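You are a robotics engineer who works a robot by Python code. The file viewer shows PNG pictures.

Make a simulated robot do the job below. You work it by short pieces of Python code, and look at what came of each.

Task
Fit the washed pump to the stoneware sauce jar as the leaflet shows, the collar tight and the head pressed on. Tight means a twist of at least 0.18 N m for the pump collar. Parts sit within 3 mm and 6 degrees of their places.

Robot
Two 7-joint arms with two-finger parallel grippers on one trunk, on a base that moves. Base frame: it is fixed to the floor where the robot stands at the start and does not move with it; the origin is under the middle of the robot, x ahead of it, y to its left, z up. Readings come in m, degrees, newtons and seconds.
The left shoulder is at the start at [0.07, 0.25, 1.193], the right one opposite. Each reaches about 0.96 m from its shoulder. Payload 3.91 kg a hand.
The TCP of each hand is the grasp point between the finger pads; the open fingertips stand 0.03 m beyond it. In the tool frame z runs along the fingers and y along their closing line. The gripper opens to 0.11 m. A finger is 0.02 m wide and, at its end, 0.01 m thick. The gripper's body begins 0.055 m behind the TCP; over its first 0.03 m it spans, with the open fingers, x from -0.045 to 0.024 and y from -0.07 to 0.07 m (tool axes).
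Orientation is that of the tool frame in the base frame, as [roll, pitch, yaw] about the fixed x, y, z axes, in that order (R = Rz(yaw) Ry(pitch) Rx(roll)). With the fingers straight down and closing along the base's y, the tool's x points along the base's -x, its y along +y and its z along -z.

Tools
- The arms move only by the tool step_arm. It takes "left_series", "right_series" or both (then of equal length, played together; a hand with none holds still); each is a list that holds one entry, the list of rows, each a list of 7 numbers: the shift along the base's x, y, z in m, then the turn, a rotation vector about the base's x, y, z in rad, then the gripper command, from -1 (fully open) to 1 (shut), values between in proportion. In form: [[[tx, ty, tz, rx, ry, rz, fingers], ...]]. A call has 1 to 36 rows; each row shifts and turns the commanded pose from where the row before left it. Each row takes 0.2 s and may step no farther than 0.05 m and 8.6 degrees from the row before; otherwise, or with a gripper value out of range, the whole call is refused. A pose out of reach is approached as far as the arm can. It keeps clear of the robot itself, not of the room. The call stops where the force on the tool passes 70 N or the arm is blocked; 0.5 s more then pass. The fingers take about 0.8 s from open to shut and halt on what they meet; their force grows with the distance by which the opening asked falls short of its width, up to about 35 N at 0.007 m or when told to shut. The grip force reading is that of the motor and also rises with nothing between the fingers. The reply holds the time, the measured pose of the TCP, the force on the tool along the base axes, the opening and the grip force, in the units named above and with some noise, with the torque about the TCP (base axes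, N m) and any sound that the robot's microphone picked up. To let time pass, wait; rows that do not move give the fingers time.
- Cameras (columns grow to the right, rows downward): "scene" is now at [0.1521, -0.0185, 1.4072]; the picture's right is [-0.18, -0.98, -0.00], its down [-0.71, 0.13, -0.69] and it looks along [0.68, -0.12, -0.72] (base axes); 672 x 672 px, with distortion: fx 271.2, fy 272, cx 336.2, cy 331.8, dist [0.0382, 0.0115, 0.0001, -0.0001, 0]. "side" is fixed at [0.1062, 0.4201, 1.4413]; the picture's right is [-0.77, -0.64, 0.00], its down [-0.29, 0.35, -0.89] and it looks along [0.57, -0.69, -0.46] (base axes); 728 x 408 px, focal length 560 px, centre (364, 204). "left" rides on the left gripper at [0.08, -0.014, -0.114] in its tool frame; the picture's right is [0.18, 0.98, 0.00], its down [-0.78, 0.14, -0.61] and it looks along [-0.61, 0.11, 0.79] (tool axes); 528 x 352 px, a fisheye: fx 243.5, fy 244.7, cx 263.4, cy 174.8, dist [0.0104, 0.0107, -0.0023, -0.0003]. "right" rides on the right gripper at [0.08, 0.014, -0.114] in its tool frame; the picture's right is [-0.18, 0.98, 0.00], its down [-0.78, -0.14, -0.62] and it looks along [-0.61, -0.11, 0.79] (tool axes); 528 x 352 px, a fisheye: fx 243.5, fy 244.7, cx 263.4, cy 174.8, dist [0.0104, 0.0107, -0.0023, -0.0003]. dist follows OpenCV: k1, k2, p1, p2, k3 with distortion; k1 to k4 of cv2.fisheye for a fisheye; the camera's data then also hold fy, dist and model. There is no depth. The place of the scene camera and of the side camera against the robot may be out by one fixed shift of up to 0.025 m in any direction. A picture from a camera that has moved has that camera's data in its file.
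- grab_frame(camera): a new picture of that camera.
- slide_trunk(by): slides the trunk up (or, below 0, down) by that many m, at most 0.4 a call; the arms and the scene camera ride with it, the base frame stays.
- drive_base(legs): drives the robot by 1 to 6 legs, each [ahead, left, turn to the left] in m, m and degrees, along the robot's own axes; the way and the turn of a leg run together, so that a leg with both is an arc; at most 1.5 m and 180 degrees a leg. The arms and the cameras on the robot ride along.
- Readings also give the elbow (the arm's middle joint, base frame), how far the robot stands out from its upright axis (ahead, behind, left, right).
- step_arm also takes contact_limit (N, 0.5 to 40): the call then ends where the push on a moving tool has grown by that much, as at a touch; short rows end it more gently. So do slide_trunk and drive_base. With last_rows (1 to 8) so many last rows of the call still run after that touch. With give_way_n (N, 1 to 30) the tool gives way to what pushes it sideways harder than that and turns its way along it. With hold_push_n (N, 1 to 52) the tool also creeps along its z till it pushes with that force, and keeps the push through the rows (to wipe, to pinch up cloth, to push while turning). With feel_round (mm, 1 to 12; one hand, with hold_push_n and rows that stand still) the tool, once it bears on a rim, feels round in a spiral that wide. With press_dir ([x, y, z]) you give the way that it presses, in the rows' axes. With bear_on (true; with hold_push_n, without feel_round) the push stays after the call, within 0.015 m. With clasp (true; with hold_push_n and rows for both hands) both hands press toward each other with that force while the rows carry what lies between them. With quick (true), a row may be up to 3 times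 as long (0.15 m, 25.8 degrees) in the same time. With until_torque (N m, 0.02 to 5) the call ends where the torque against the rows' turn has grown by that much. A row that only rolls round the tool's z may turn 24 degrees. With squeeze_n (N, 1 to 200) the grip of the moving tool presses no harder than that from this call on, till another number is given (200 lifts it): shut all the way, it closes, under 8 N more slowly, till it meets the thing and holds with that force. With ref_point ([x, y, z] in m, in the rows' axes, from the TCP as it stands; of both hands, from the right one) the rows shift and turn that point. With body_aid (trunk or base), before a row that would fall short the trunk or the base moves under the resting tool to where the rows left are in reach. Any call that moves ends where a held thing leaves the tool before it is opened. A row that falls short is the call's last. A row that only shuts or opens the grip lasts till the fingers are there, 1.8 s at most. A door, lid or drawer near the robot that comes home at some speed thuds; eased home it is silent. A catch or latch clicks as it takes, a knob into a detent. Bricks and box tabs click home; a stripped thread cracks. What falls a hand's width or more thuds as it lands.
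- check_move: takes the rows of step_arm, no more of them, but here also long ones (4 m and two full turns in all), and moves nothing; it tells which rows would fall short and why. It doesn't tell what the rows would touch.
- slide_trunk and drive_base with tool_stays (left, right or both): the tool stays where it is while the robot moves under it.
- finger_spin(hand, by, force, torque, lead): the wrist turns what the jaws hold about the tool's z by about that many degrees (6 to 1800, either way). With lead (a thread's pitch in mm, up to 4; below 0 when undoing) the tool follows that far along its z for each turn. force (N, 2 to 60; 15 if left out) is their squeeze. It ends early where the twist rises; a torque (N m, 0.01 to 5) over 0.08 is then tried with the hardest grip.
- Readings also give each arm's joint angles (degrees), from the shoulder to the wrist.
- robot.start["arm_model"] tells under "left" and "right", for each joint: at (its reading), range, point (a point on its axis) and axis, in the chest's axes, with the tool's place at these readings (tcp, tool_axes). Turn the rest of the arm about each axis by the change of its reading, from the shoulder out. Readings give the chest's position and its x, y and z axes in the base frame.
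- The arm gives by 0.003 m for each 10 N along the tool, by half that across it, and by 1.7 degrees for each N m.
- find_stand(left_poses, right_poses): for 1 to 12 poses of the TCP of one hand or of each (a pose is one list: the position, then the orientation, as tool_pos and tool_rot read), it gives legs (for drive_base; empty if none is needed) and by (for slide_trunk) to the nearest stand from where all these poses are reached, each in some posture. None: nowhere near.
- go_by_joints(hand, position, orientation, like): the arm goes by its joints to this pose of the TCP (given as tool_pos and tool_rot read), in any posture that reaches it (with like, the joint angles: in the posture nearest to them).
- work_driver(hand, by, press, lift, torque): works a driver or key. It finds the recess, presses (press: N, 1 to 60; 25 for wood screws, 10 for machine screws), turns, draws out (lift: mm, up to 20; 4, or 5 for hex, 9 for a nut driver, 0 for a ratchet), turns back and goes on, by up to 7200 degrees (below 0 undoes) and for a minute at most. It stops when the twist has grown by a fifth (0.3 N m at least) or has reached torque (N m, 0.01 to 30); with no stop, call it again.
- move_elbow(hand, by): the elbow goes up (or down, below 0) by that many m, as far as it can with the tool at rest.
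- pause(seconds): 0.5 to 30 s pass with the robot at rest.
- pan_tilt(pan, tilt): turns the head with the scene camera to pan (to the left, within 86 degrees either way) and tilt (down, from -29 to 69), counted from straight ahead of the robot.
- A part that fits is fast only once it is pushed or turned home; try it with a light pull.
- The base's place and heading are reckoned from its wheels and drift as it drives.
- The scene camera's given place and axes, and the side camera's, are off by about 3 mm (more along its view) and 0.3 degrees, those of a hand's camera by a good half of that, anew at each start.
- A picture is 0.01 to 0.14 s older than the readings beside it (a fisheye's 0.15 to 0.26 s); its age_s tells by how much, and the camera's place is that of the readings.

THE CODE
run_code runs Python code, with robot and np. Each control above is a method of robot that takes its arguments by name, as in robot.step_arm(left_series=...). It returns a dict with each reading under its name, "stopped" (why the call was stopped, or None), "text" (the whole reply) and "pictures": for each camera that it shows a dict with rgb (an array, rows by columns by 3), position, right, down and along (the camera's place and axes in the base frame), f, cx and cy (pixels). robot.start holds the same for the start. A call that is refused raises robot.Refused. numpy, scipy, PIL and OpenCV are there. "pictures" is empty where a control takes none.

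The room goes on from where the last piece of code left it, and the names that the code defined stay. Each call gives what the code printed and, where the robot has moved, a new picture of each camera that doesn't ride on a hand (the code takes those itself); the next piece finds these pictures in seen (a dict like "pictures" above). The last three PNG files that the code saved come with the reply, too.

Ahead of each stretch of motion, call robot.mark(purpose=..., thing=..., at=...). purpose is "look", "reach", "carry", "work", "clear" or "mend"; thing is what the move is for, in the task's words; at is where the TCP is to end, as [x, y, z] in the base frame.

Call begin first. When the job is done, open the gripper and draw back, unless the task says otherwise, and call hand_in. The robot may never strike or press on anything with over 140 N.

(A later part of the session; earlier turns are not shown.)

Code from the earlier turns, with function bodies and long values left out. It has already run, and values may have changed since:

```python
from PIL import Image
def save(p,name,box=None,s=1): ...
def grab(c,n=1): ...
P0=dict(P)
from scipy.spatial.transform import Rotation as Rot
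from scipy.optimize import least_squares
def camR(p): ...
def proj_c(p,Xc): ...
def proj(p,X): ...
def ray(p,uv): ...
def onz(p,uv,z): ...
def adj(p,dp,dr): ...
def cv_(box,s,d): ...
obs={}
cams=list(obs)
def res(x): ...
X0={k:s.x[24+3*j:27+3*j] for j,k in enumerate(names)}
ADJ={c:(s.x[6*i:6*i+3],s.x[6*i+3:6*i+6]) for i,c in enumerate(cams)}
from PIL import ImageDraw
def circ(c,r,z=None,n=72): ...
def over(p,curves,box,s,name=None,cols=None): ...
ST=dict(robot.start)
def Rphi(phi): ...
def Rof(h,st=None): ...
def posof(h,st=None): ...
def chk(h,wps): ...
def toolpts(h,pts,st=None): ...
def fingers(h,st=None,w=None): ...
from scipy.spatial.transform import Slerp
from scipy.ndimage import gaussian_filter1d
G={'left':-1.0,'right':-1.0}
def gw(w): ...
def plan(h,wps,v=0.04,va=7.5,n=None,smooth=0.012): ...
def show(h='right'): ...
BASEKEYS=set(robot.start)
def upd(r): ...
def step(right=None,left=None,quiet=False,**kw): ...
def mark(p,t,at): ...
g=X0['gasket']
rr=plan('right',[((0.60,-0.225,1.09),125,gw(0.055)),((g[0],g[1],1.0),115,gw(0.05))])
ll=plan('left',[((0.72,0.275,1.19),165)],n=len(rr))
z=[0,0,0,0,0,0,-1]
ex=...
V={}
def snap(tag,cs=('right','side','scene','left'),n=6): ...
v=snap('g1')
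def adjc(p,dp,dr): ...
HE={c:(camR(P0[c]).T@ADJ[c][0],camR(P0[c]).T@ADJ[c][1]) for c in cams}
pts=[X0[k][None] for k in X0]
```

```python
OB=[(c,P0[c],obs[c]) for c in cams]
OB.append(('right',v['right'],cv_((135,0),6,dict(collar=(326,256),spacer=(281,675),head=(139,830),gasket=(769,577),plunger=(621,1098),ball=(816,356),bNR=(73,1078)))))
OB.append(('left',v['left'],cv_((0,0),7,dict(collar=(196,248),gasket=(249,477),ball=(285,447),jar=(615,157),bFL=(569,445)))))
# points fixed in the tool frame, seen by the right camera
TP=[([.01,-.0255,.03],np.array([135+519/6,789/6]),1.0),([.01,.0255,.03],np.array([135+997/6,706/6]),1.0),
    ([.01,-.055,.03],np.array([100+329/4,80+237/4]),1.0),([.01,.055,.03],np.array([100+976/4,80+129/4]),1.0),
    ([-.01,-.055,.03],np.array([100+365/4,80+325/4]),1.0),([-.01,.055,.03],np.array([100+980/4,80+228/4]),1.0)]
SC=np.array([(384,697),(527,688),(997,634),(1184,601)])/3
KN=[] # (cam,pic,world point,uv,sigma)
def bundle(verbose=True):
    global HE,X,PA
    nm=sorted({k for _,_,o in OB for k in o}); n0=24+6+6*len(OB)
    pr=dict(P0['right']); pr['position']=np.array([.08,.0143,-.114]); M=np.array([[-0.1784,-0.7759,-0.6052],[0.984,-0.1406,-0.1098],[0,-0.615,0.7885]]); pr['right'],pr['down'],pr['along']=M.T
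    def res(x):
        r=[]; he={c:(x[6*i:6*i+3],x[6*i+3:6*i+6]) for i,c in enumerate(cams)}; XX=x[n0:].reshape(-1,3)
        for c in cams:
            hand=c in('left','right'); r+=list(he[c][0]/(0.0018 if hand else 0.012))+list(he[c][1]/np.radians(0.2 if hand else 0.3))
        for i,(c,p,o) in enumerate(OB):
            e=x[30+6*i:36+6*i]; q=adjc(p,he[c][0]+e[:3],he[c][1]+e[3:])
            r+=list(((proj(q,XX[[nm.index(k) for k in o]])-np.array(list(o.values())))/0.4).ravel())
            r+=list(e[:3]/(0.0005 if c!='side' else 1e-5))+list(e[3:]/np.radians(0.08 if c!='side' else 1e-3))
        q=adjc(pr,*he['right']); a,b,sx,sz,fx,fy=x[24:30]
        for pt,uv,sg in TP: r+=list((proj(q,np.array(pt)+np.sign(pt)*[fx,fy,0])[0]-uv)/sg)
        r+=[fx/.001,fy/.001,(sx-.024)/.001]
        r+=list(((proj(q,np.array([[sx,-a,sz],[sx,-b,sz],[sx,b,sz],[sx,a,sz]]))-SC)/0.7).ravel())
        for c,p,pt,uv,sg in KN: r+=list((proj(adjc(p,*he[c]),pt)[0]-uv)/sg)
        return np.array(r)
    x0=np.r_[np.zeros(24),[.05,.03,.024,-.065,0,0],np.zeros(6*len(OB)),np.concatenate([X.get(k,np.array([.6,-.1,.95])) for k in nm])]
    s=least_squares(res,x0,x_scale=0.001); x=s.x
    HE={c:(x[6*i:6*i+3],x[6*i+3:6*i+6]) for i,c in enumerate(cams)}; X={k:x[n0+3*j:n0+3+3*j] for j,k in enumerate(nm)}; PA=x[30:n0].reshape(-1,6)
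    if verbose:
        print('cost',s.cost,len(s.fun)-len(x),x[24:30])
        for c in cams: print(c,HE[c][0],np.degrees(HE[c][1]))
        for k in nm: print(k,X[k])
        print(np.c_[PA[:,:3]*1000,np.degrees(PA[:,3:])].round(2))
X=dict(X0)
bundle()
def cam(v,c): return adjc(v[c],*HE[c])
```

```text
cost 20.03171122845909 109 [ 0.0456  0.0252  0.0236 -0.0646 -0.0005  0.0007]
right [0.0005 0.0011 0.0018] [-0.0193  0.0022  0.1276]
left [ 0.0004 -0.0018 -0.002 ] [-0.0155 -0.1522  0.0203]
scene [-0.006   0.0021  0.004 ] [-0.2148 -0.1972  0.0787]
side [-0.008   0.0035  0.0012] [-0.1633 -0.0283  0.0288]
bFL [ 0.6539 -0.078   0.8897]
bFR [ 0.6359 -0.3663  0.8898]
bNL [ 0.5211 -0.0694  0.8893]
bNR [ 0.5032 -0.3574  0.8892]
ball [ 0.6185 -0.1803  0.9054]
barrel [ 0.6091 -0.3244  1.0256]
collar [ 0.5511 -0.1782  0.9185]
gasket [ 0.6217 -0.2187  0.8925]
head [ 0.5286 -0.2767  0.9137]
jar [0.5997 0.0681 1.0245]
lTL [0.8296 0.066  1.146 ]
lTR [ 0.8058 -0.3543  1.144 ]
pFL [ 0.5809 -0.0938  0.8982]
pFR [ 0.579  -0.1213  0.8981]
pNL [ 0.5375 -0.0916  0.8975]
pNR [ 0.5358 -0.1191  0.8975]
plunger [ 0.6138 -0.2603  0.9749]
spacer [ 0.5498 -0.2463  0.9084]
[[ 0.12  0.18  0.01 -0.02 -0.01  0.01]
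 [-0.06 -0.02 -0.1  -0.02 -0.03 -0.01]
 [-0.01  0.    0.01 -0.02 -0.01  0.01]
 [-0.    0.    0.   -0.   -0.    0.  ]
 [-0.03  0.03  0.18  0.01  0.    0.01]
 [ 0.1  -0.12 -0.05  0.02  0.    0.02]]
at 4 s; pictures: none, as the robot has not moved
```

```python
from scipy.ndimage import map_coordinates
def samp(p,Xs):
    uv=proj(p,Xs.reshape(-1,3))-0.5
    return np.stack([map_coordinates(p['rgb'][:,:,k].astype(float),[uv[:,1],uv[:,0]],order=3,mode='constant') for k in range(3)],-1).reshape(*Xs.shape[:-1],3)
def rect(p,c,half=0.035,N=700,rs=(),name=None,ax=((0,-1,0),(-1,0,0)),grid=0.005):
    t=(np.arange(N)+.5)/N*2*half-half; U,W=np.meshgrid(t,t)
    Xs=np.array(c)+U[...,None]*np.array(ax[0])+W[...,None]*np.array(ax[1])
    im=Image.fromarray(np.clip(samp(p,Xs),0,255).astype(np.uint8)); d=ImageDraw.Draw(im); k=N/2/half
    for r in rs:
        for a in np.linspace(0,6.283,60): d.ellipse([N/2+k*r*np.cos(a)-1,N/2+k*r*np.sin(a)-1,N/2+k*r*np.cos(a)+1,N/2+k*r*np.sin(a)+1],fill='#00ff00')
    for i in range(-int(half/grid),int(half/grid)+1):
        L=8 if i%2==0 else 4
        d.line([N/2+k*i*grid,N/2-L,N/2+k*i*grid,N/2+L],fill='cyan'); d.line([N/2-L,N/2+k*i*grid,N/2+L,N/2+k*i*grid],fill='cyan')
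    if name: im.save(name)
    return im
def vrect(p,c,half=0.035,N=700,name=None):
    d=np.array(c)-p['position']; d[2]=0; d/=np.linalg.norm(d)
    return rect(p,c,half,N,(),name,ax=((d[1],-d[0],0),(0,0,-1)))
def row(ims,name):
    W=sum(i.width for i in ims);H=max(i.height for i in ims);o=Image.new('RGB',(W,H));x=0
    for i in ims:o.paste(i,(x,0));x+=i.width
    o.save(name)
def fitc(p,c,r,win=0.002,ang=None,fixr=False,wt=None,it=3):
    c=np.array(c,float); a=np.radians(np.arange(0,360,4) if ang is None else np.concatenate([np.arange(u,w,3) for u,w in ang]))
    for _ in range(it):
        t=np.linspace(-win,win,41); R=r+t
        Xs=np.stack([c[0]+np.cos(a)[:,None]*R,c[1]+np.sin(a)[:,None]*R,np.full((len(a),41),c[2])],-1)
        I=samp(p,Xs); gr=np.gradient(I,axis=1)
        m=np.linalg.norm(gr,axis=2) if wt is None else gr@np.array(wt,float)
        j=m.argmax(1); ok=(j>0)&(j<40); E=Xs[np.arange(len(a)),j][ok,:2]
        s=least_squares(lambda q:(np.linalg.norm(E-q[:2],axis=1)-(r if fixr else q[2]))*1000,[c[0],c[1],r],loss='cauchy',f_scale=0.25,x_scale=.001)
        c[:2]=s.x[:2]; r=r if fixr else s.x[2]
    return c,round(float(r),5),round(float(np.median(abs(s.fun))),3),int(ok.sum())
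cr=cam(v,'right'); cs=adjc(P0['side'],*HE['side'])
g=X['gasket']
row([rect(cr,g,rs=(.0155,.0195)),rect(cs,g,rs=(.0155,.0195))],'a.png')
for p in (cr,cs,adjc(P0['right'],*HE['right']),adjc(P0['left'],*HE['left'])):
    print(fitc(p,g,.0195,wt=(0,1,0)),fitc(p,g,.0155,wt=(0,-1,0)))
row([vrect(cs,X['spacer']*[1,1,0]+[0,0,.89],N=500),vrect(cs,X['collar']*[1,1,0]+[0,0,.9],half=.04,N=500),vrect(cs,X['ball']*[1,1,0]+[0,0,.9],half=.025,N=500)],'b.png')
for k,r_ in(('collar',.0055),('collar',.017),('spacer',.0055),('spacer',.011),('head',.015),('plunger',.0045)): print(k,fitc(cr,X[k],r_,win=.0015))
```

```text
(array([ 0.6218, -0.2185,  0.8925]), 0.01916, 0.223, 89) (array([ 0.6218, -0.2185,  0.8925]), 0.01429, 0.2, 90)
(array([ 0.6206, -0.2165,  0.8925]), 0.01892, 0.424, 83) (array([ 0.6213, -0.2199,  0.8925]), 0.01654, 0.446, 58)
(array([ 0.6213, -0.2187,  0.8925]), 0.01896, 0.486, 88) (array([ 0.6211, -0.2188,  0.8925]), 0.01448, 0.268, 90)
(array([ 0.622 , -0.2173,  0.8925]), 0.01907, 0.268, 89) (array([ 0.6218, -0.2171,  0.8925]), 0.01438, 0.206, 90)
collar (array([ 0.5509, -0.1783,  0.9185]), 0.00557, 0.073, 90)
collar (array([ 0.5511, -0.1782,  0.9185]), 0.01688, 0.078, 88)
spacer (array([ 0.5495, -0.2462,  0.9084]), 0.00584, 0.078, 90)
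spacer (array([ 0.5492, -0.2461,  0.9084]), 0.01066, 0.157, 89)
head (array([ 0.5288, -0.2767,  0.9137]), 0.01591, 0.135, 89)
plunger (array([ 0.613 , -0.2611,  0.9749]), 0.0039, 0.284, 85)
at 4 s; pictures: a.png, b.png
```

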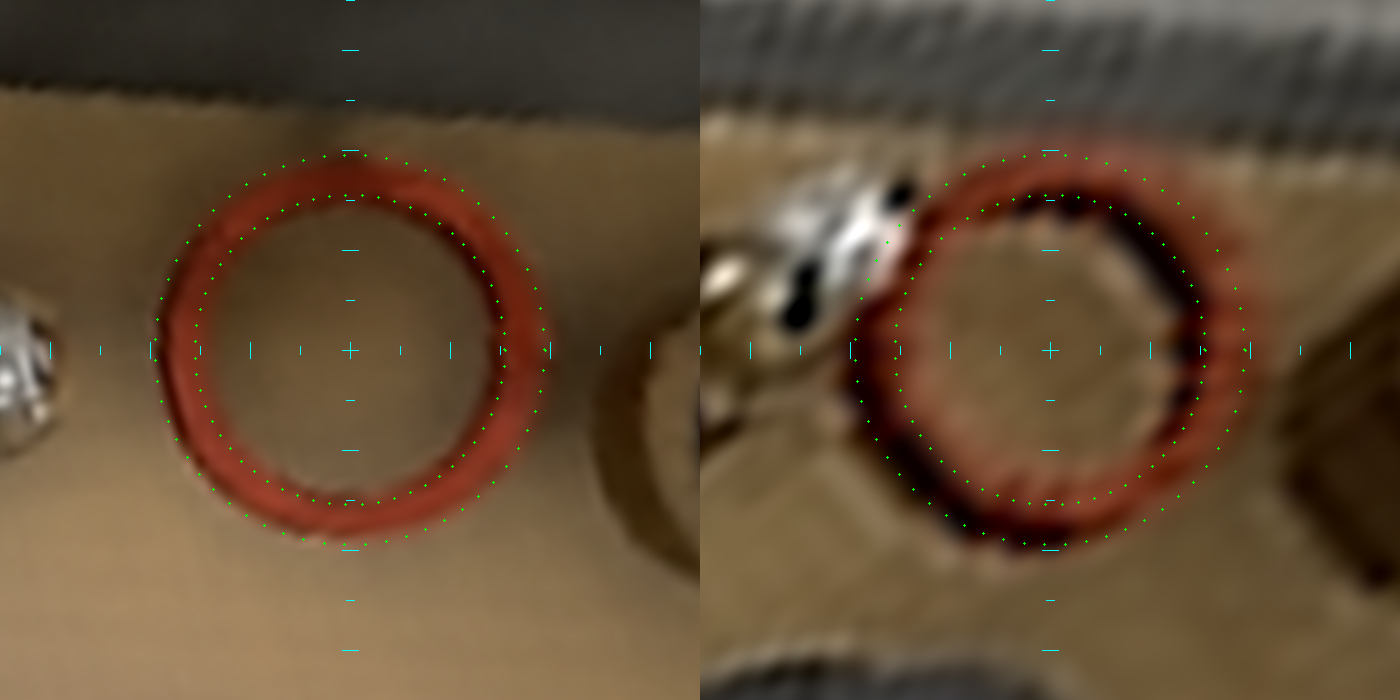

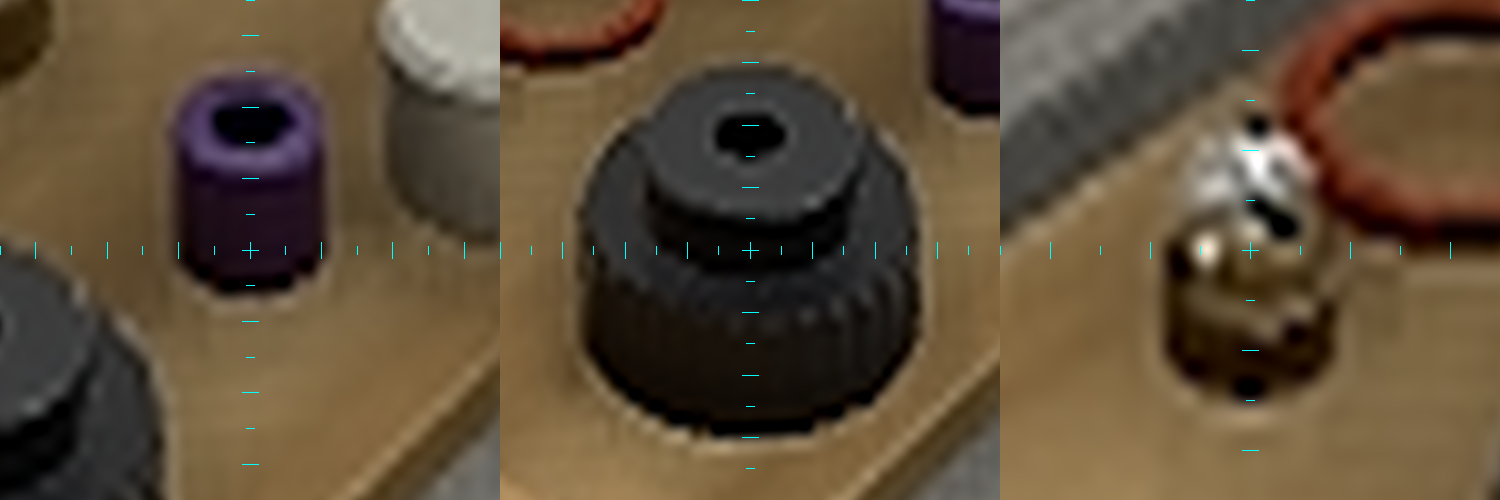

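```python
step(plan('right',[((0.6217,-0.2185,0.926),115,gw(0.05))],v=0.025))
v=snap('g2',('right','side','scene'))
cr=cam(v,'right')
print(fitc(cr,g,.0192,wt=(0,1,0)),fitc(cr,g,.0145,wt=(0,-1,0)))
over(cr,fingers('right')+[circ(g,.019)],(130,20,400,220),5,'a.png')
over(cam(v,'side'),fingers('right'),(310,150,460,310),7,'b.png')
```

```text
t 5.0 stop: None | {'tool_pos': [0.6222, -0.2163, 0.9257], 'tool_rot': [-180.0, 0.0, 115.0], 'force': [0.5, 0.2, -0.6], 'torque': [0.0, 0.01, 0.0], 'gripper_width': 0.0511, 'grip_force': 0.0, 'joint angles': [87.2, 41.5, -96.9, 94.7, -93.1, 81.2, -61.4], 'elbow': [0.3817, -0.5009, 1.1722]}
    right joints allow a turn about the tool's z of : [230.0, -110.0]
(array([ 0.6225, -0.2148,  0.8925]), 0.01905, 0.165, 78) (array([ 0.623 , -0.2172,  0.8925]), 0.01551, 0.231, 77)
at 5 s; pictures: scene, side, a.png, b.png
```

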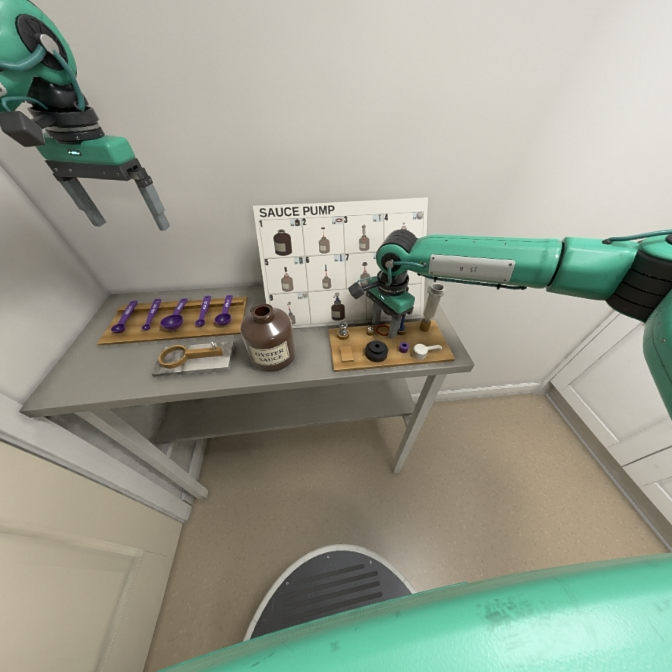

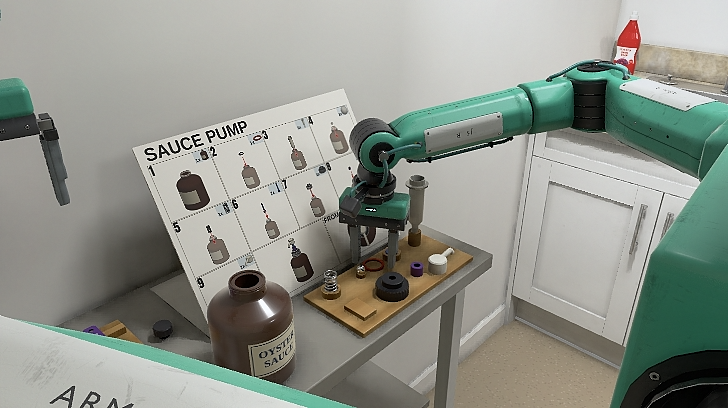

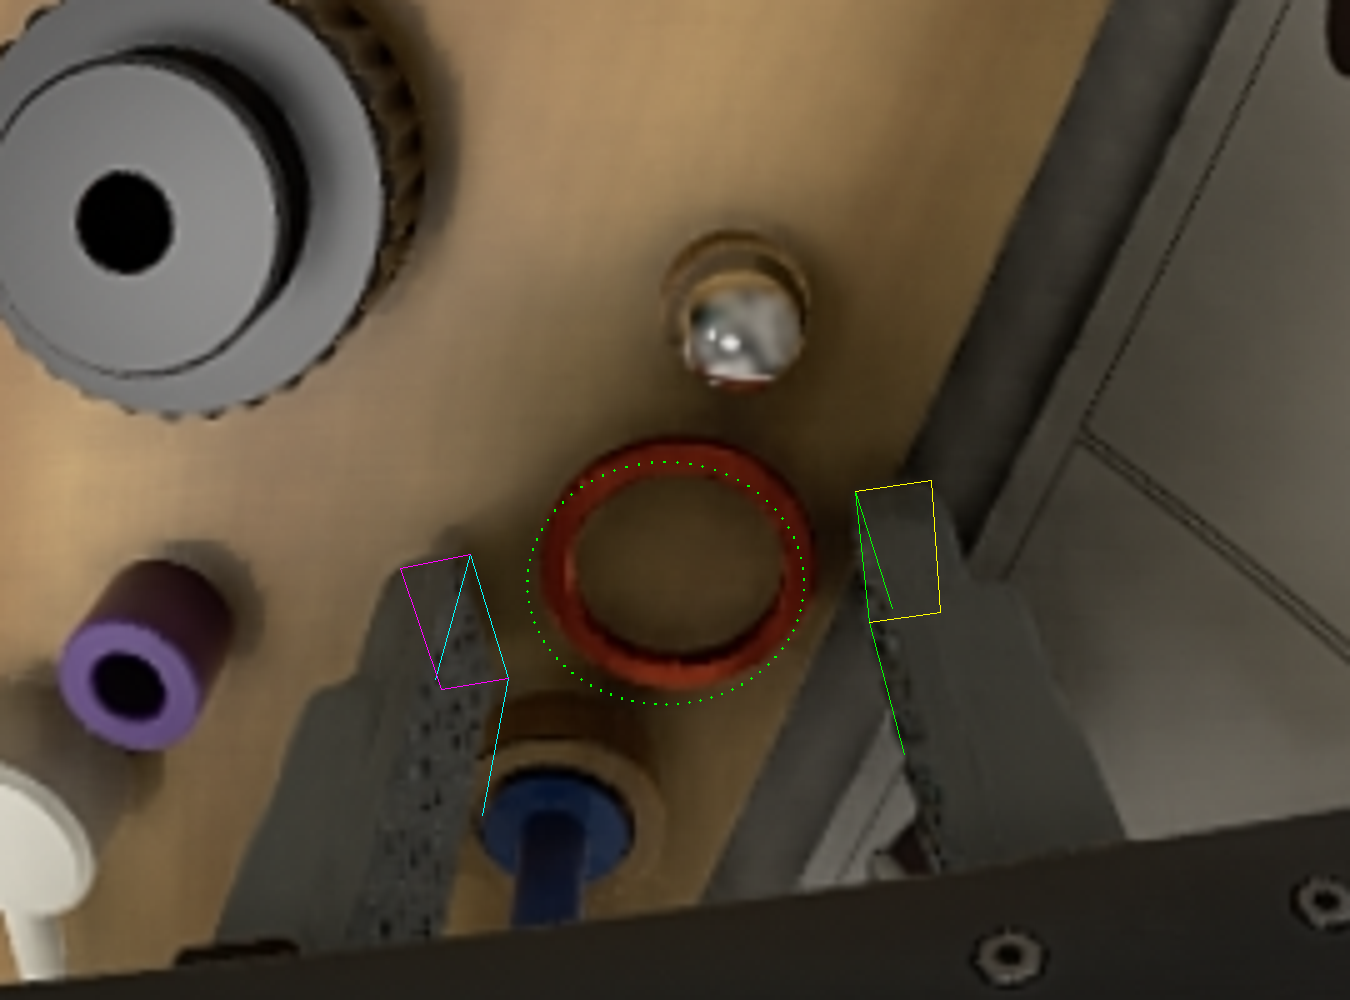

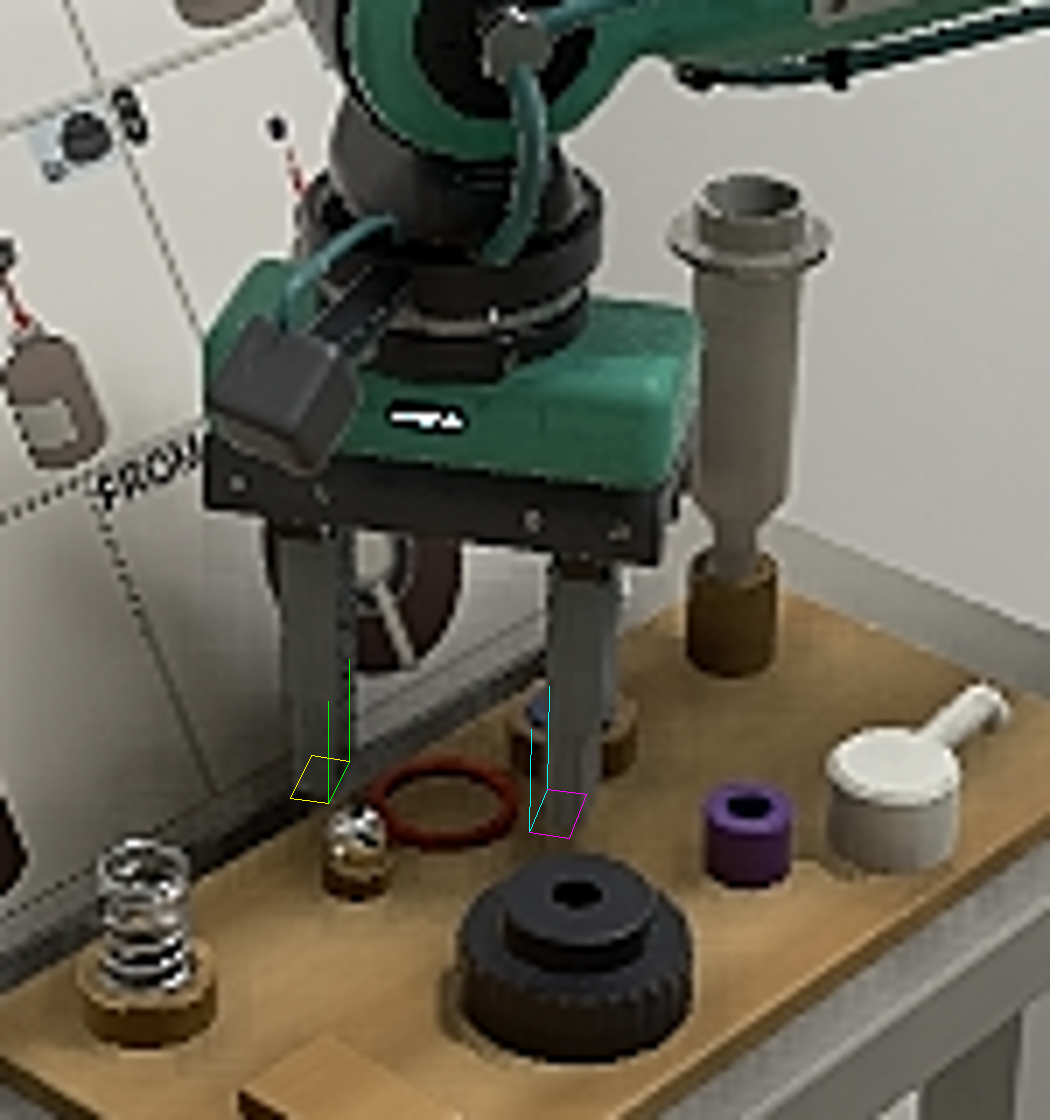

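```python
import inspect
OB.append(('right',v['right'],cv_((130,20),5,dict(collar=(125,222),spacer=(129,686),gasket=(677,567),ball=(744,330)))))
SG=[0.0012,0.15]
PR=dict(P0['right']); PR['position']=np.array([.08,.0143,-.114]); M=np.array([[-0.1784,-0.7759,-0.6052],[0.984,-0.1406,-0.1098],[0,-0.615,0.7885]]); PR['right'],PR['down'],PR['along']=M.T
ZK=[]
def bundle(verbose=True):
    global HE,X,PA
    nm=sorted({k for _,_,o in OB for k in o}); n0=24+6+6*len(OB)
    def res(x):
        r=[]; he={c:(x[6*i:6*i+3],x[6*i+3:6*i+6]) for i,c in enumerate(cams)}; XX=x[n0:].reshape(-1,3)
        for c in cams:
            hand=c in('left','right'); r+=list(he[c][0]/(0.0018 if hand else 0.012))+list(he[c][1]/np.radians(0.2 if hand else 0.3))
        for i,(c,p,o) in enumerate(OB):
            e=x[30+6*i:36+6*i]; q=adj(adjc(p,*he[c]),e[:3],e[3:])
            r+=list(((proj(q,XX[[nm.index(k) for k in o]])-np.array(list(o.values())))/0.4).ravel())
            r+=list(e[:3]/(SG[0] if c!='side' else 1e-5))+list(e[3:]/np.radians(SG[1] if c!='side' else 1e-3))
        q=adjc(PR,*he['right']); a,b,sx,sz,fx,fy=x[24:30]
        for pt,uv,sg in TP: r+=list((proj(q,np.array(pt)+np.sign(pt)*[fx,fy,0])[0]-uv)/sg)
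        r+=[fx/.001,fy/.001,(sx-.024)/.001]
        r+=list(((proj(q,np.array([[sx,-a,sz],[sx,-b,sz],[sx,b,sz],[sx,a,sz]]))-SC)/0.7).ravel())
        for c,p,pt,uv,sg in KN: r+=list((proj(adjc(p,*he[c]),pt)[0]-uv)/sg)
        for k,z,sg in ZK: r.append((XX[nm.index(k),2]-z)/sg)
        return np.array(r)
    x0=np.r_[np.zeros(24),[.05,.03,.024,-.065,0,0],np.zeros(6*len(OB)),np.concatenate([X.get(k,np.array([.6,-.1,.95])) for k in nm])]
    s=least_squares(res,x0,x_scale=0.001); x=s.x
    HE={c:(x[6*i:6*i+3],x[6*i+3:6*i+6]) for i,c in enumerate(cams)}; X={k:x[n0+3*j:n0+3+3*j] for j,k in enumerate(nm)}; PA=x[30:n0].reshape(-1,6)
    if verbose:
        print('cost',s.cost,len(s.fun)-len(x),x[24:30])
        for c in cams: print(c,HE[c][0],np.degrees(HE[c][1]))
        for k in nm: print(k,X[k])
        print(np.c_[PA[:,:3]*1000,np.degrees(PA[:,3:])].round(2))
bundle()
def tcam(v):
    q=adjc(PR,*HE['right']); q['rgb']=v['right']['rgb']; return q
print((v['right']['position']-posof('right'))@Rof('right'))
for z in (0.032,0.033,0.034,0.035): print(onz(tcam(v),np.array([130+677/5,20+567/5]),z))
print(ST['chest position'],ST['chest axes'])
```

```text
cost 22.833182824634477 117 [ 0.0456  0.0251  0.0236 -0.0647 -0.0005  0.0007]
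right [0.0004 0.0013 0.0017] [0.0223 0.0251 0.0985]
left [ 0.0013 -0.0014 -0.0015] [-0.0477 -0.0757  0.0347]
scene [-0.0067  0.0022  0.0036] [-0.2062 -0.2001  0.1032]
side [-0.0086  0.0038 -0.0004] [-0.2134 -0.0573  0.0735]
bFL [ 0.6547 -0.0769  0.8884]
bFR [ 0.6369 -0.3661  0.8878]
bNL [ 0.5215 -0.0682  0.8881]
bNR [ 0.5037 -0.357   0.8873]
ball [ 0.6195 -0.1794  0.9039]
barrel [ 0.61   -0.3241  1.0243]
collar [ 0.5517 -0.1774  0.9172]
gasket [ 0.6224 -0.2179  0.891 ]
head [ 0.5292 -0.2761  0.9121]
jar [0.6003 0.0694 1.0237]
lTL [0.8307 0.0672 1.1455]
lTR [ 0.8069 -0.3541  1.143 ]
pFL [ 0.5815 -0.0927  0.8969]
pFR [ 0.5796 -0.1203  0.8967]
pNL [ 0.538  -0.0905  0.8962]
pNR [ 0.5364 -0.118   0.8962]
plunger [ 0.6146 -0.2597  0.9736]
spacer [ 0.5504 -0.2455  0.9067]
[[ 0.55  0.54  0.09 -0.   -0.01 -0.06]
 [-0.45  0.03  0.16 -0.02 -0.07 -0.03]
 [ 0.02  0.06 -0.04  0.06  0.04  0.02]
 [ 0.    0.   -0.    0.    0.    0.  ]
 [ 0.68  0.4  -1.04  0.09 -0.04 -0.04]
 [-0.42  0.51 -0.03  0.02  0.04 -0.01]
 [-0.44 -1.61  0.89 -0.1   0.03  0.06]]
[ 0.0806  0.0131 -0.1135]
[0.0012 0.0016 0.032 ]
[0.0007 0.0015 0.033 ]
[0.0002 0.0014 0.034 ]
[-0.0004  0.0013  0.035 ]
[0.0052, 0.0001, 1.1934] [[1.0, 0.0, -0.0046], [0.0, 1.0, 0.0], [0.0046, 0.0, 1.0]]
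at 5 s; pictures: none, as the robot has not moved
```

```python
def lin(d,n,g=None,h='right',rot=(0,0,0)):
    g=G[h] if g is None else g
    return [[*(float(x)/n for x in d),*(float(x)/n for x in rot),float(g)] for i in range(n)]
d=Rof('right')@np.array([0,0.0013,0])
rows=lin(d+[0,0,-0.003],2)+lin([0,0,-0.008],8)+lin([0,0,0.0005],1)
step(rows,contact_limit=2.5,last_rows=1)
v=snap('g3',('right','side'))
over(tcam(v),[circ((0,0,.028),.019)],(130,20,400,220),5,'a.png')
```

```text
t 7.4 stop: None | {'tool_pos': [0.624, -0.2168, 0.92], 'tool_rot': [-180.0, 0.0, 115.0], 'force': [0.0, 0.1, 0.0], 'torque': [0.01, 0.02, 0.04], 'gripper_width': 0.0511, 'grip_force': 0.0, 'joint angles': [86.7, 41.1, -97.0, 94.1, -93.5, 80.8, -61.6], 'elbow': [0.3859, -0.5006, 1.1727]}
    right joints allow a turn about the tool's z of : [230.0, -110.0]
    a touch in row 7; it went on from row 11 :
at 7 s; pictures: scene, side, a.png
```

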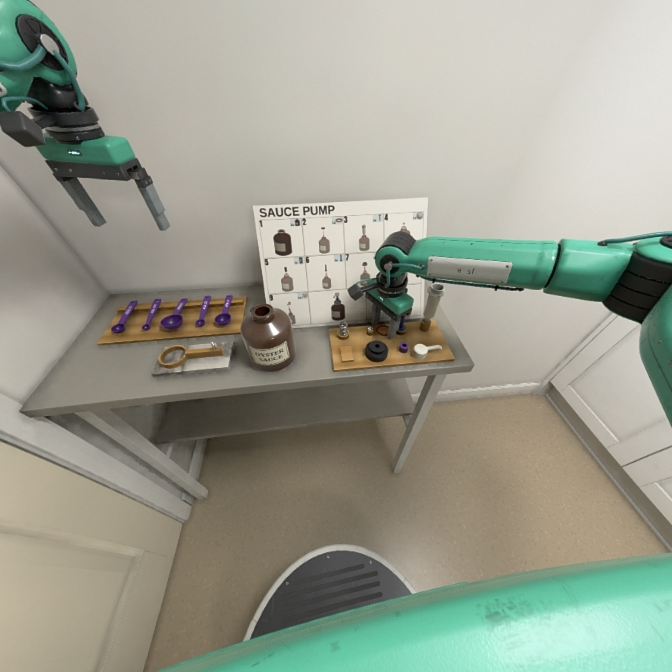

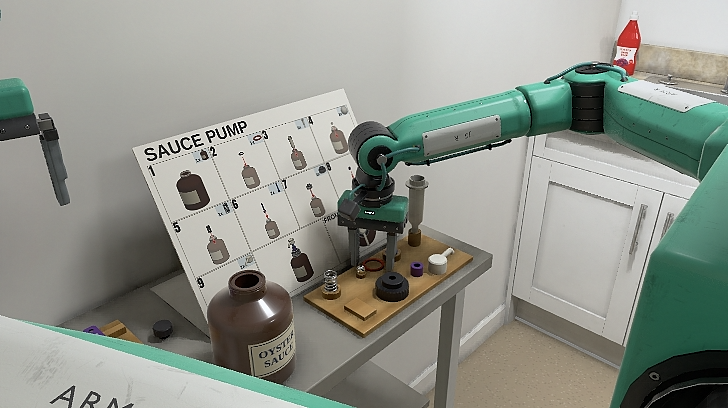

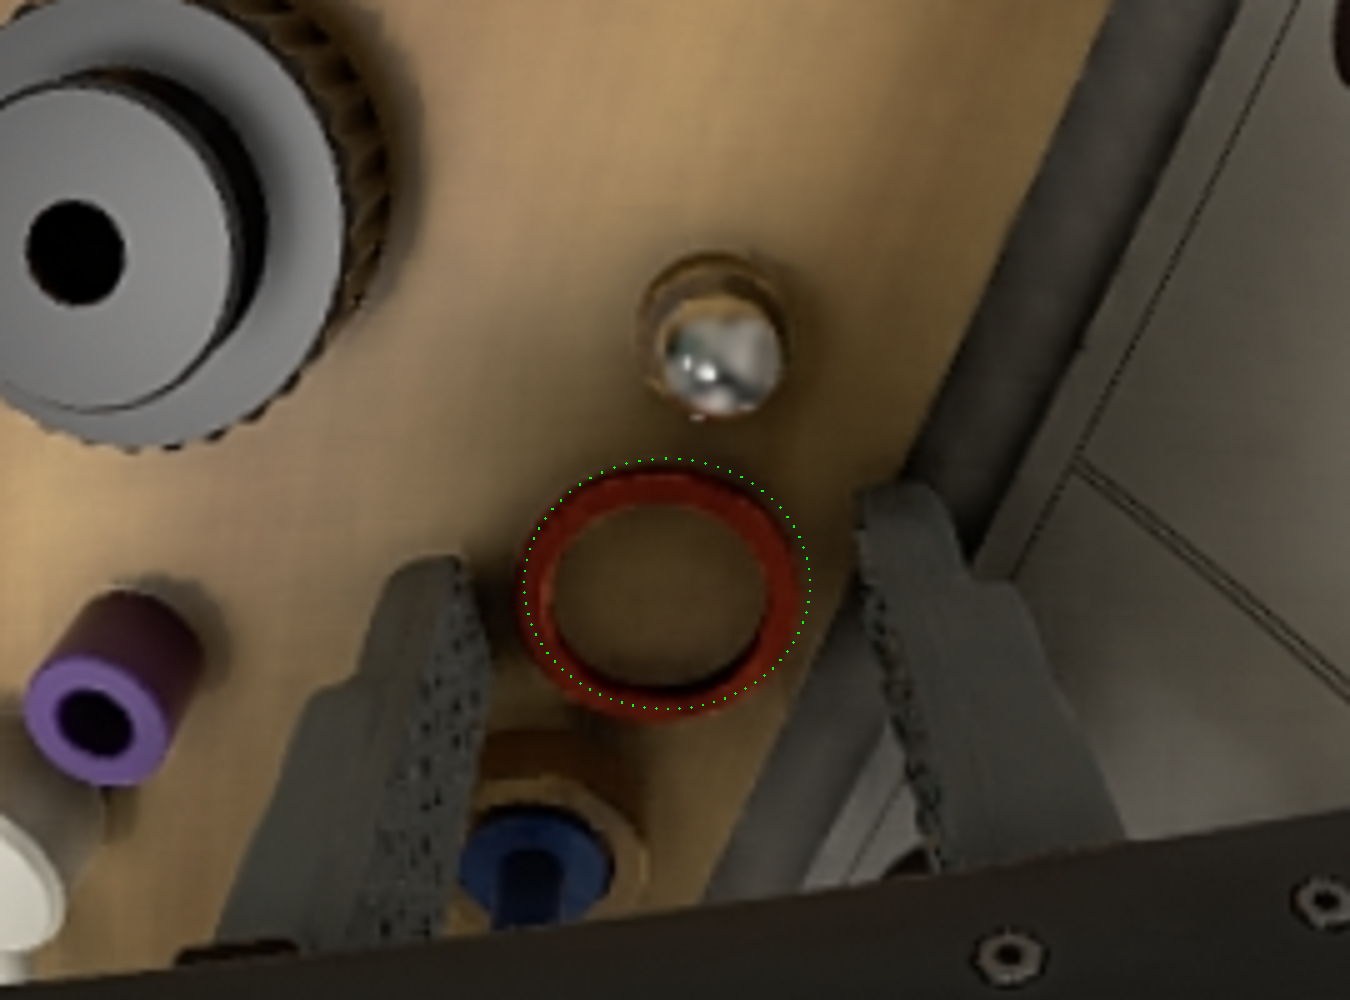

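```python
OB.append(('right',v['right'],cv_((130,20),5,dict(collar=(75,252),spacer=(95,721),gasket=(659,598),ball=(722,358)))))
step(lin([0,0,0],1,g=1),squeeze_n=7)
v=snap('g4',('right',),3)
over(tcam(v),[circ((0,0,.028),.019)],(130,20,400,220),4,'a.png')
```

```text
t 8.8 stop: None | {'tool_pos': [0.6222, -0.2179, 0.9214], 'tool_rot': [180.0, 0.4, 115.1], 'force': [0.3, -0.9, 0.9], 'torque': [-0.01, 0.04, 0.0], 'gripper_width': 0.0373, 'grip_force': 4.2, 'joint angles': [86.8, 41.0, -97.1, 94.2, -93.7, 81.1, -61.3], 'elbow': [0.3844, -0.4987, 1.1741], 'mean force': [0.04, 0.1, 0.05]}
    left_mean force : [0.04, 0.21, 0.03]
    right_mean force : [0.04, 0.1, 0.05]
    right joints allow a turn about the tool's z of : [230.0, -110.0]
at 9 s; pictures: scene, side, a.png
```

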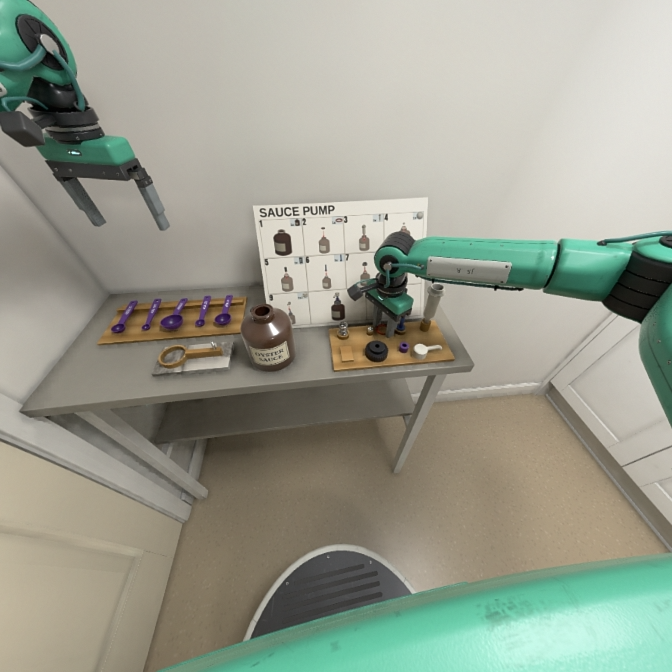

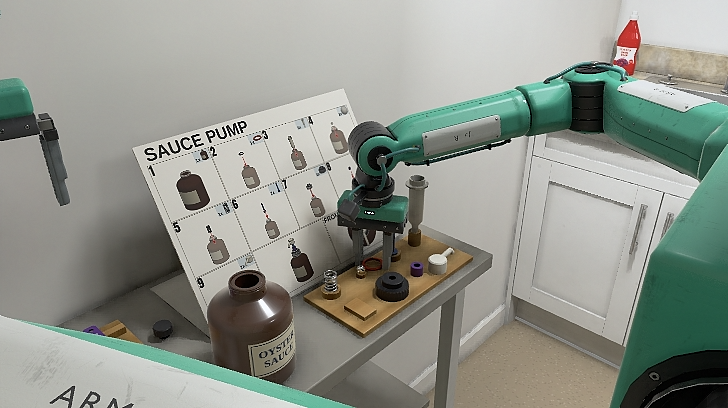

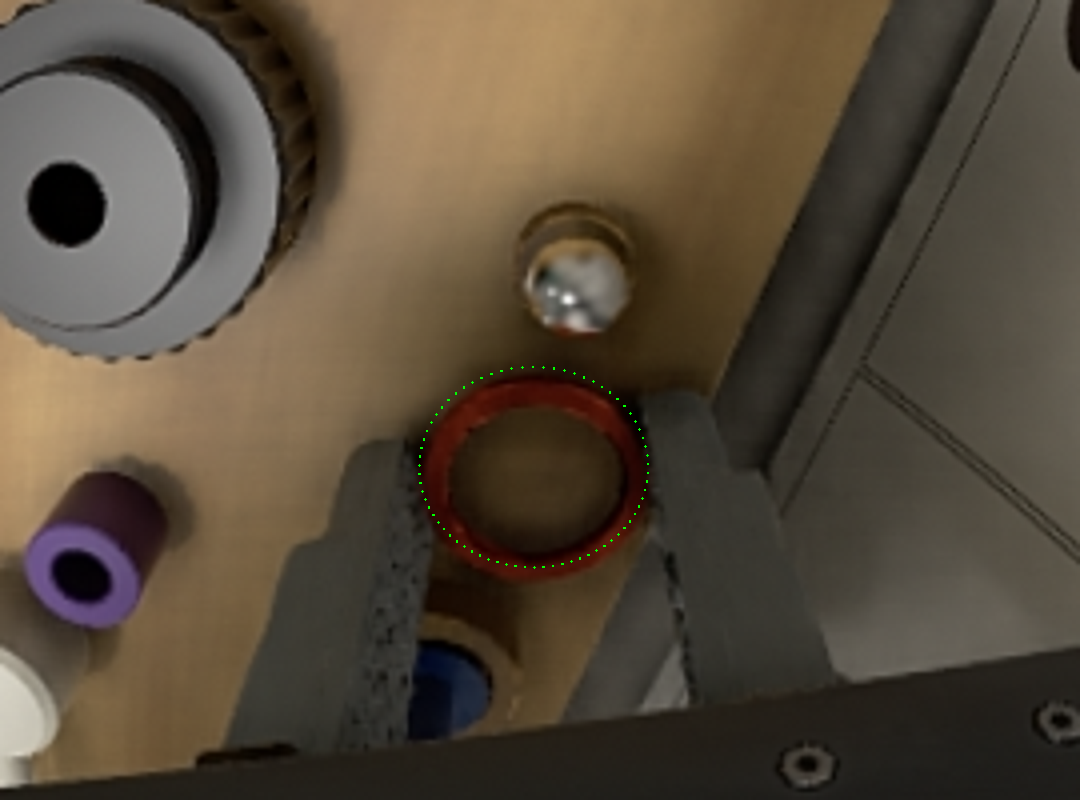

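```python
EST={'p':np.array([0.6231,-0.2171,0.9207]),'R':Rphi(115),'P':0.5**2,'PR':0.08**2}
def Rof(h,st=None):
    if st is None and h=='right': return EST['R'].copy()
    return Rot.from_euler('xyz',(st or ST)[h+'_tool_rot'],degrees=True).as_matrix()
def posof(h,st=None):
    if st is None and h=='right': return EST['p'].copy()
    return np.array((st or ST)[h+'_tool_pos'],float)
def fuse(qp,qr):
    EST['P']+=qp**2; EST['PR']+=qr**2
    k=EST['P']/(EST['P']+0.7**2); e=posof('right',ST)-EST['p']
    if np.linalg.norm(e)>0.0035: k=1;EST['P']=.49
    else: EST['P']*=1-k
    EST['p']=EST['p']+k*e
    k=EST['PR']/(EST['PR']+0.15**2); e=Rot.from_matrix(Rof('right',ST)@EST['R'].T).as_rotvec()
    if np.degrees(np.linalg.norm(e))>1: k=1;EST['PR']=.0225
    else: EST['PR']*=1-k
    EST['R']=Rot.from_rotvec(k*e).as_matrix()@EST['R']
def step(right=None,left=None,quiet=False,**kw):
    a={}
    if right is not None: a['right_series']=[right]
    if left is not None: a['left_series']=[left]
    r=upd(robot.step_arm(**a,**kw))
    if right is not None:
        G['right']=right[-1][6]; A=np.array(right); EST['p']=EST['p']+A[:,:3].sum(0)
        for w in A: EST['R']=Rot.from_rotvec(w[3:6]).as_matrix()@EST['R']
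        odd=r['stopped'] or any(k in kw for k in('hold_push_n','give_way_n')) or 'touch' in r['text']
        fuse(10 if odd else 0.1+1.5*np.linalg.norm(A[:,:3].sum(0)),0.1 if odd else 0.03)
    if left is not None: G['left']=left[-1][6]
    if not quiet:
        for h,x in(('right',right),('left',left)):
            if x is not None: show(h)
        print('    est',EST['p'],Rot.from_matrix(EST['R']).as_euler('xyz',degrees=True).round(2))
    return r
def snap(tag,cs=('right','side','scene','left'),n=6):
    V[tag]={c:grab(c,n) for c in cs}; V[tag]['st']={k:v for k,v in ST.items() if k!='pictures'}; V[tag]['p']=posof('right'); V[tag]['R']=Rof('right'); return V[tag]
def rcam(v):
    q=tcam(v); R=v['R']; o=dict(q); o['position']=v['p']+R@q['position']
    for k in('right','down','along'): o[k]=R@q[k]
    return o
J=np.array([0.6003,0.0694,1.0245])
p=posof('right')
mark('carry','gasket',(J[0],J[1],1.057))
step(plan('right',[(p+[0,0,0.05],),((0.612,-0.12,1.06),),((J[0],J[1]-0.03,1.085),),((J[0],J[1],1.072),115)]))
v=snap('g5')
cr=rcam(v)
over(cr,[circ(J,.0155),circ(J,.024)],(130,20,400,220),5,'a.png')
row([over(cam(v,'side'),fingers('right')+[circ(J,.0155)],(205,215,290,310),8),over(cam(v,'left'),fingers('right')+[circ(J,.0155)],(45,0,125,60),9)],'b.png')
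```

```text
t 12.2 stop: None | {'tool_pos': [0.5998, 0.0706, 1.0731], 'tool_rot': [180.0, 0.5, 115.1], 'force': [0.2, -0.7, -0.6], 'torque': [0.03, -0.01, -0.03], 'gripper_width': 0.0373, 'grip_force': 4.2, 'joint angles': [97.7, 6.7, -89.6, 79.4, -83.3, 92.9, -42.2], 'elbow': [0.4641, -0.2778, 1.2439], 'mean force': [0.04, 0.1, 0.05]}
    right joints allow a turn about the tool's z of : [220.0, -130.0]
    est [0.6    0.0701 1.0726] [180.     0.12 115.02]
at 12 s; pictures: scene, side, a.png, b.png
```

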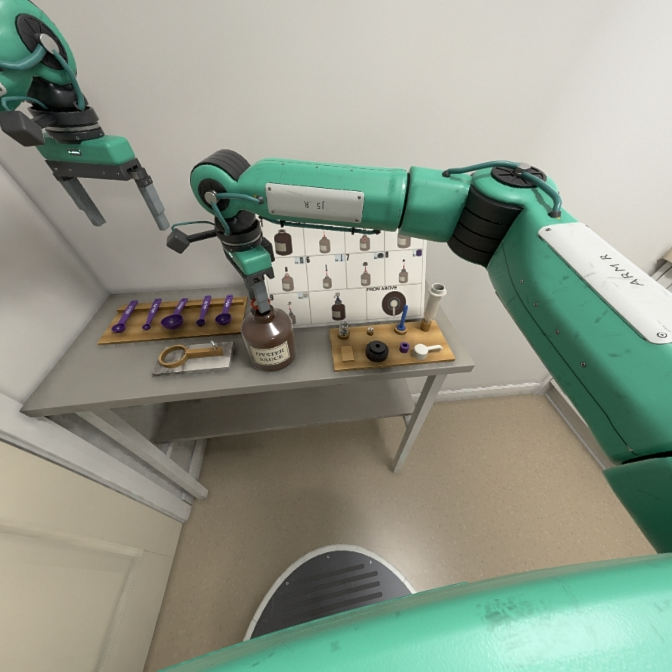

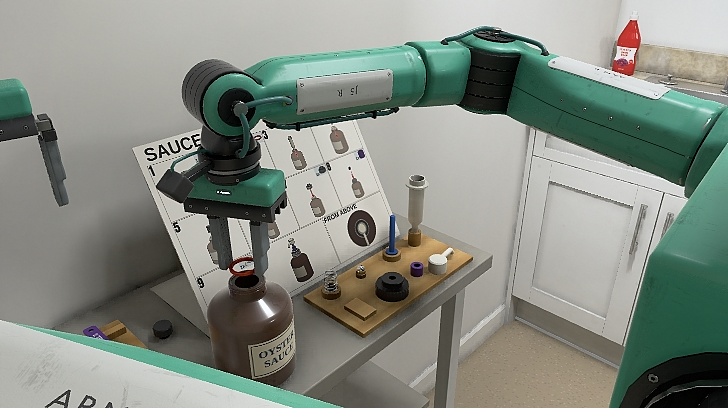

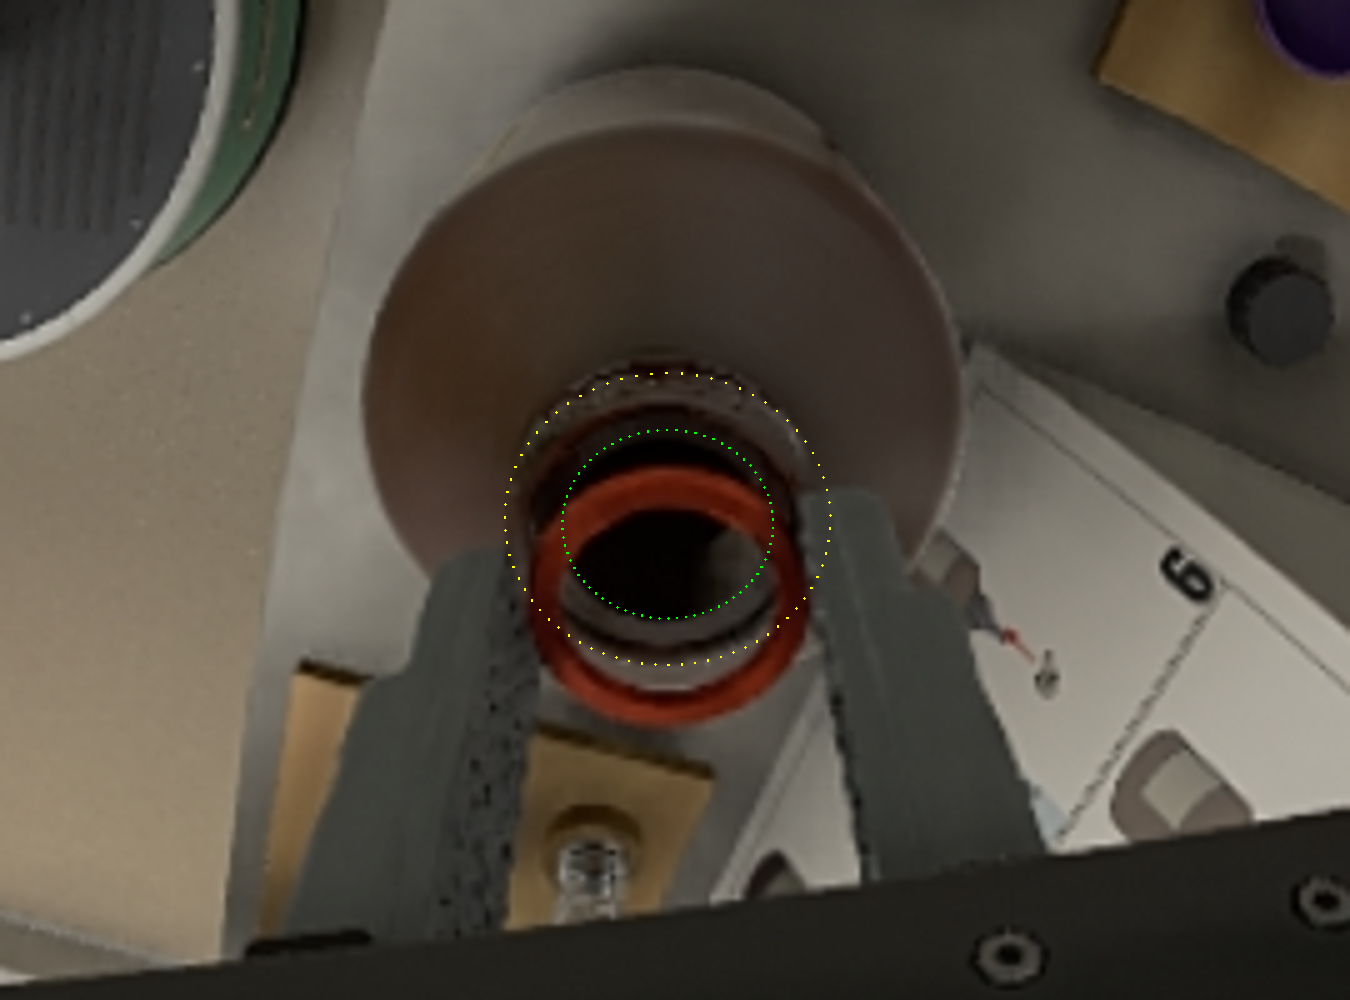

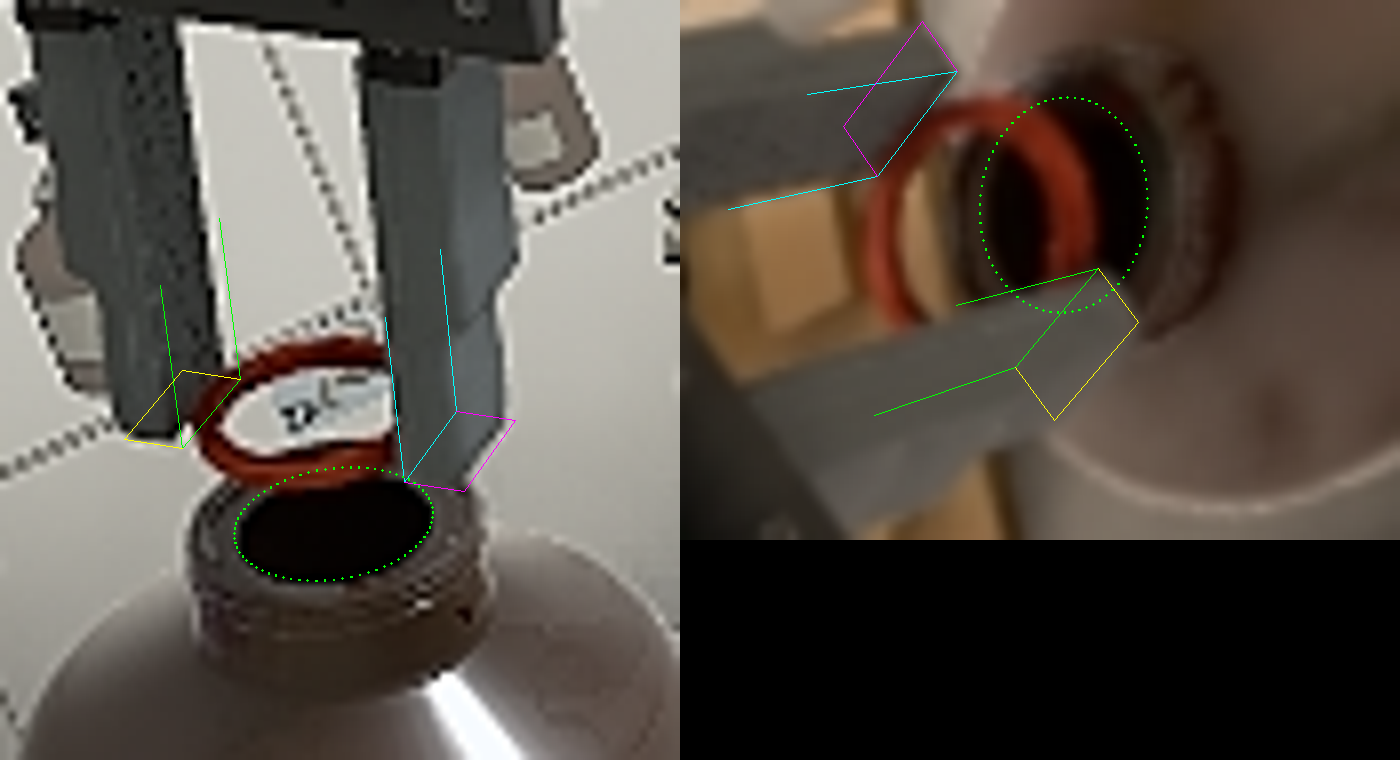

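```python
def bright(p,gam=0.6):
    q=dict(p); q['rgb']=(255*(p['rgb']/255.)**gam).astype(np.uint8); return q
gc=toolpts('right',[0,0,.0288])[0]
red=(-1,1,0); ired=(1,-1,0)
for n,p in(('hand',cr),('side',cam(v,'side')),('left',cam(v,'left'))):
    print(n,'gasket',fitc(p,gc,.019,wt=red,win=.003),fitc(p,gc,.0145,wt=ired,win=.003))
print('jar hand',fitc(cr,J,.015,wt=(0,1,1),ang=[(75,135),(235,335)]))
print('jar side',fitc(cam(V['g1'],'side'),J,.015,wt=(1,1,1)))
print('jar left',fitc(cam(V['g1'],'left'),J,.015,wt=(1,1,1)))
print('jar left0',fitc(adjc(P0['left'],*HE['left']),J,.015,wt=(1,1,1)))
print(V['g1']['left']['position'],v['left']['position'])
row([rect(bright(cr),J,rs=(.015,.02,.023)),rect(bright(cr),gc,rs=(.015,.019))],'a.png')
row([rect(bright(cam(V['g1'],'left')),J,rs=(.015,.02,.023)),rect(bright(adjc(P0['left'],*HE['left'])),J,rs=(.015,.02,.023))],'b.png')
print(gc)
```

```text
hand gasket (array([0.6008, 0.0671, 1.0438]), 0.01927, 0.276, 90) (array([0.601 , 0.0675, 1.0438]), 0.01434, 0.291, 90)
side gasket (array([0.602 , 0.0688, 1.0438]), 0.0197, 0.786, 70) (array([0.6047, 0.0689, 1.0438]), 0.01326, 0.734, 84)
left gasket (array([0.6017, 0.0672, 1.0438]), 0.01946, 0.598, 75) (array([0.6014, 0.0672, 1.0438]), 0.01406, 0.292, 83)
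jar hand (array([0.5997, 0.0683, 1.0245]), 0.01508, 0.099, 54)
jar side (array([0.599 , 0.0702, 1.0245]), 0.01519, 0.188, 90)
jar left (array([0.6015, 0.0692, 1.0245]), 0.01474, 0.1, 90)
jar left0 (array([0.6005, 0.0696, 1.0245]), 0.01495, 0.099, 90)
[0.6401 0.2827 1.3034] [0.6387 0.2844 1.3039]
[0.6001 0.07   1.0438]
at 12 s; pictures: a.png, b.png
```

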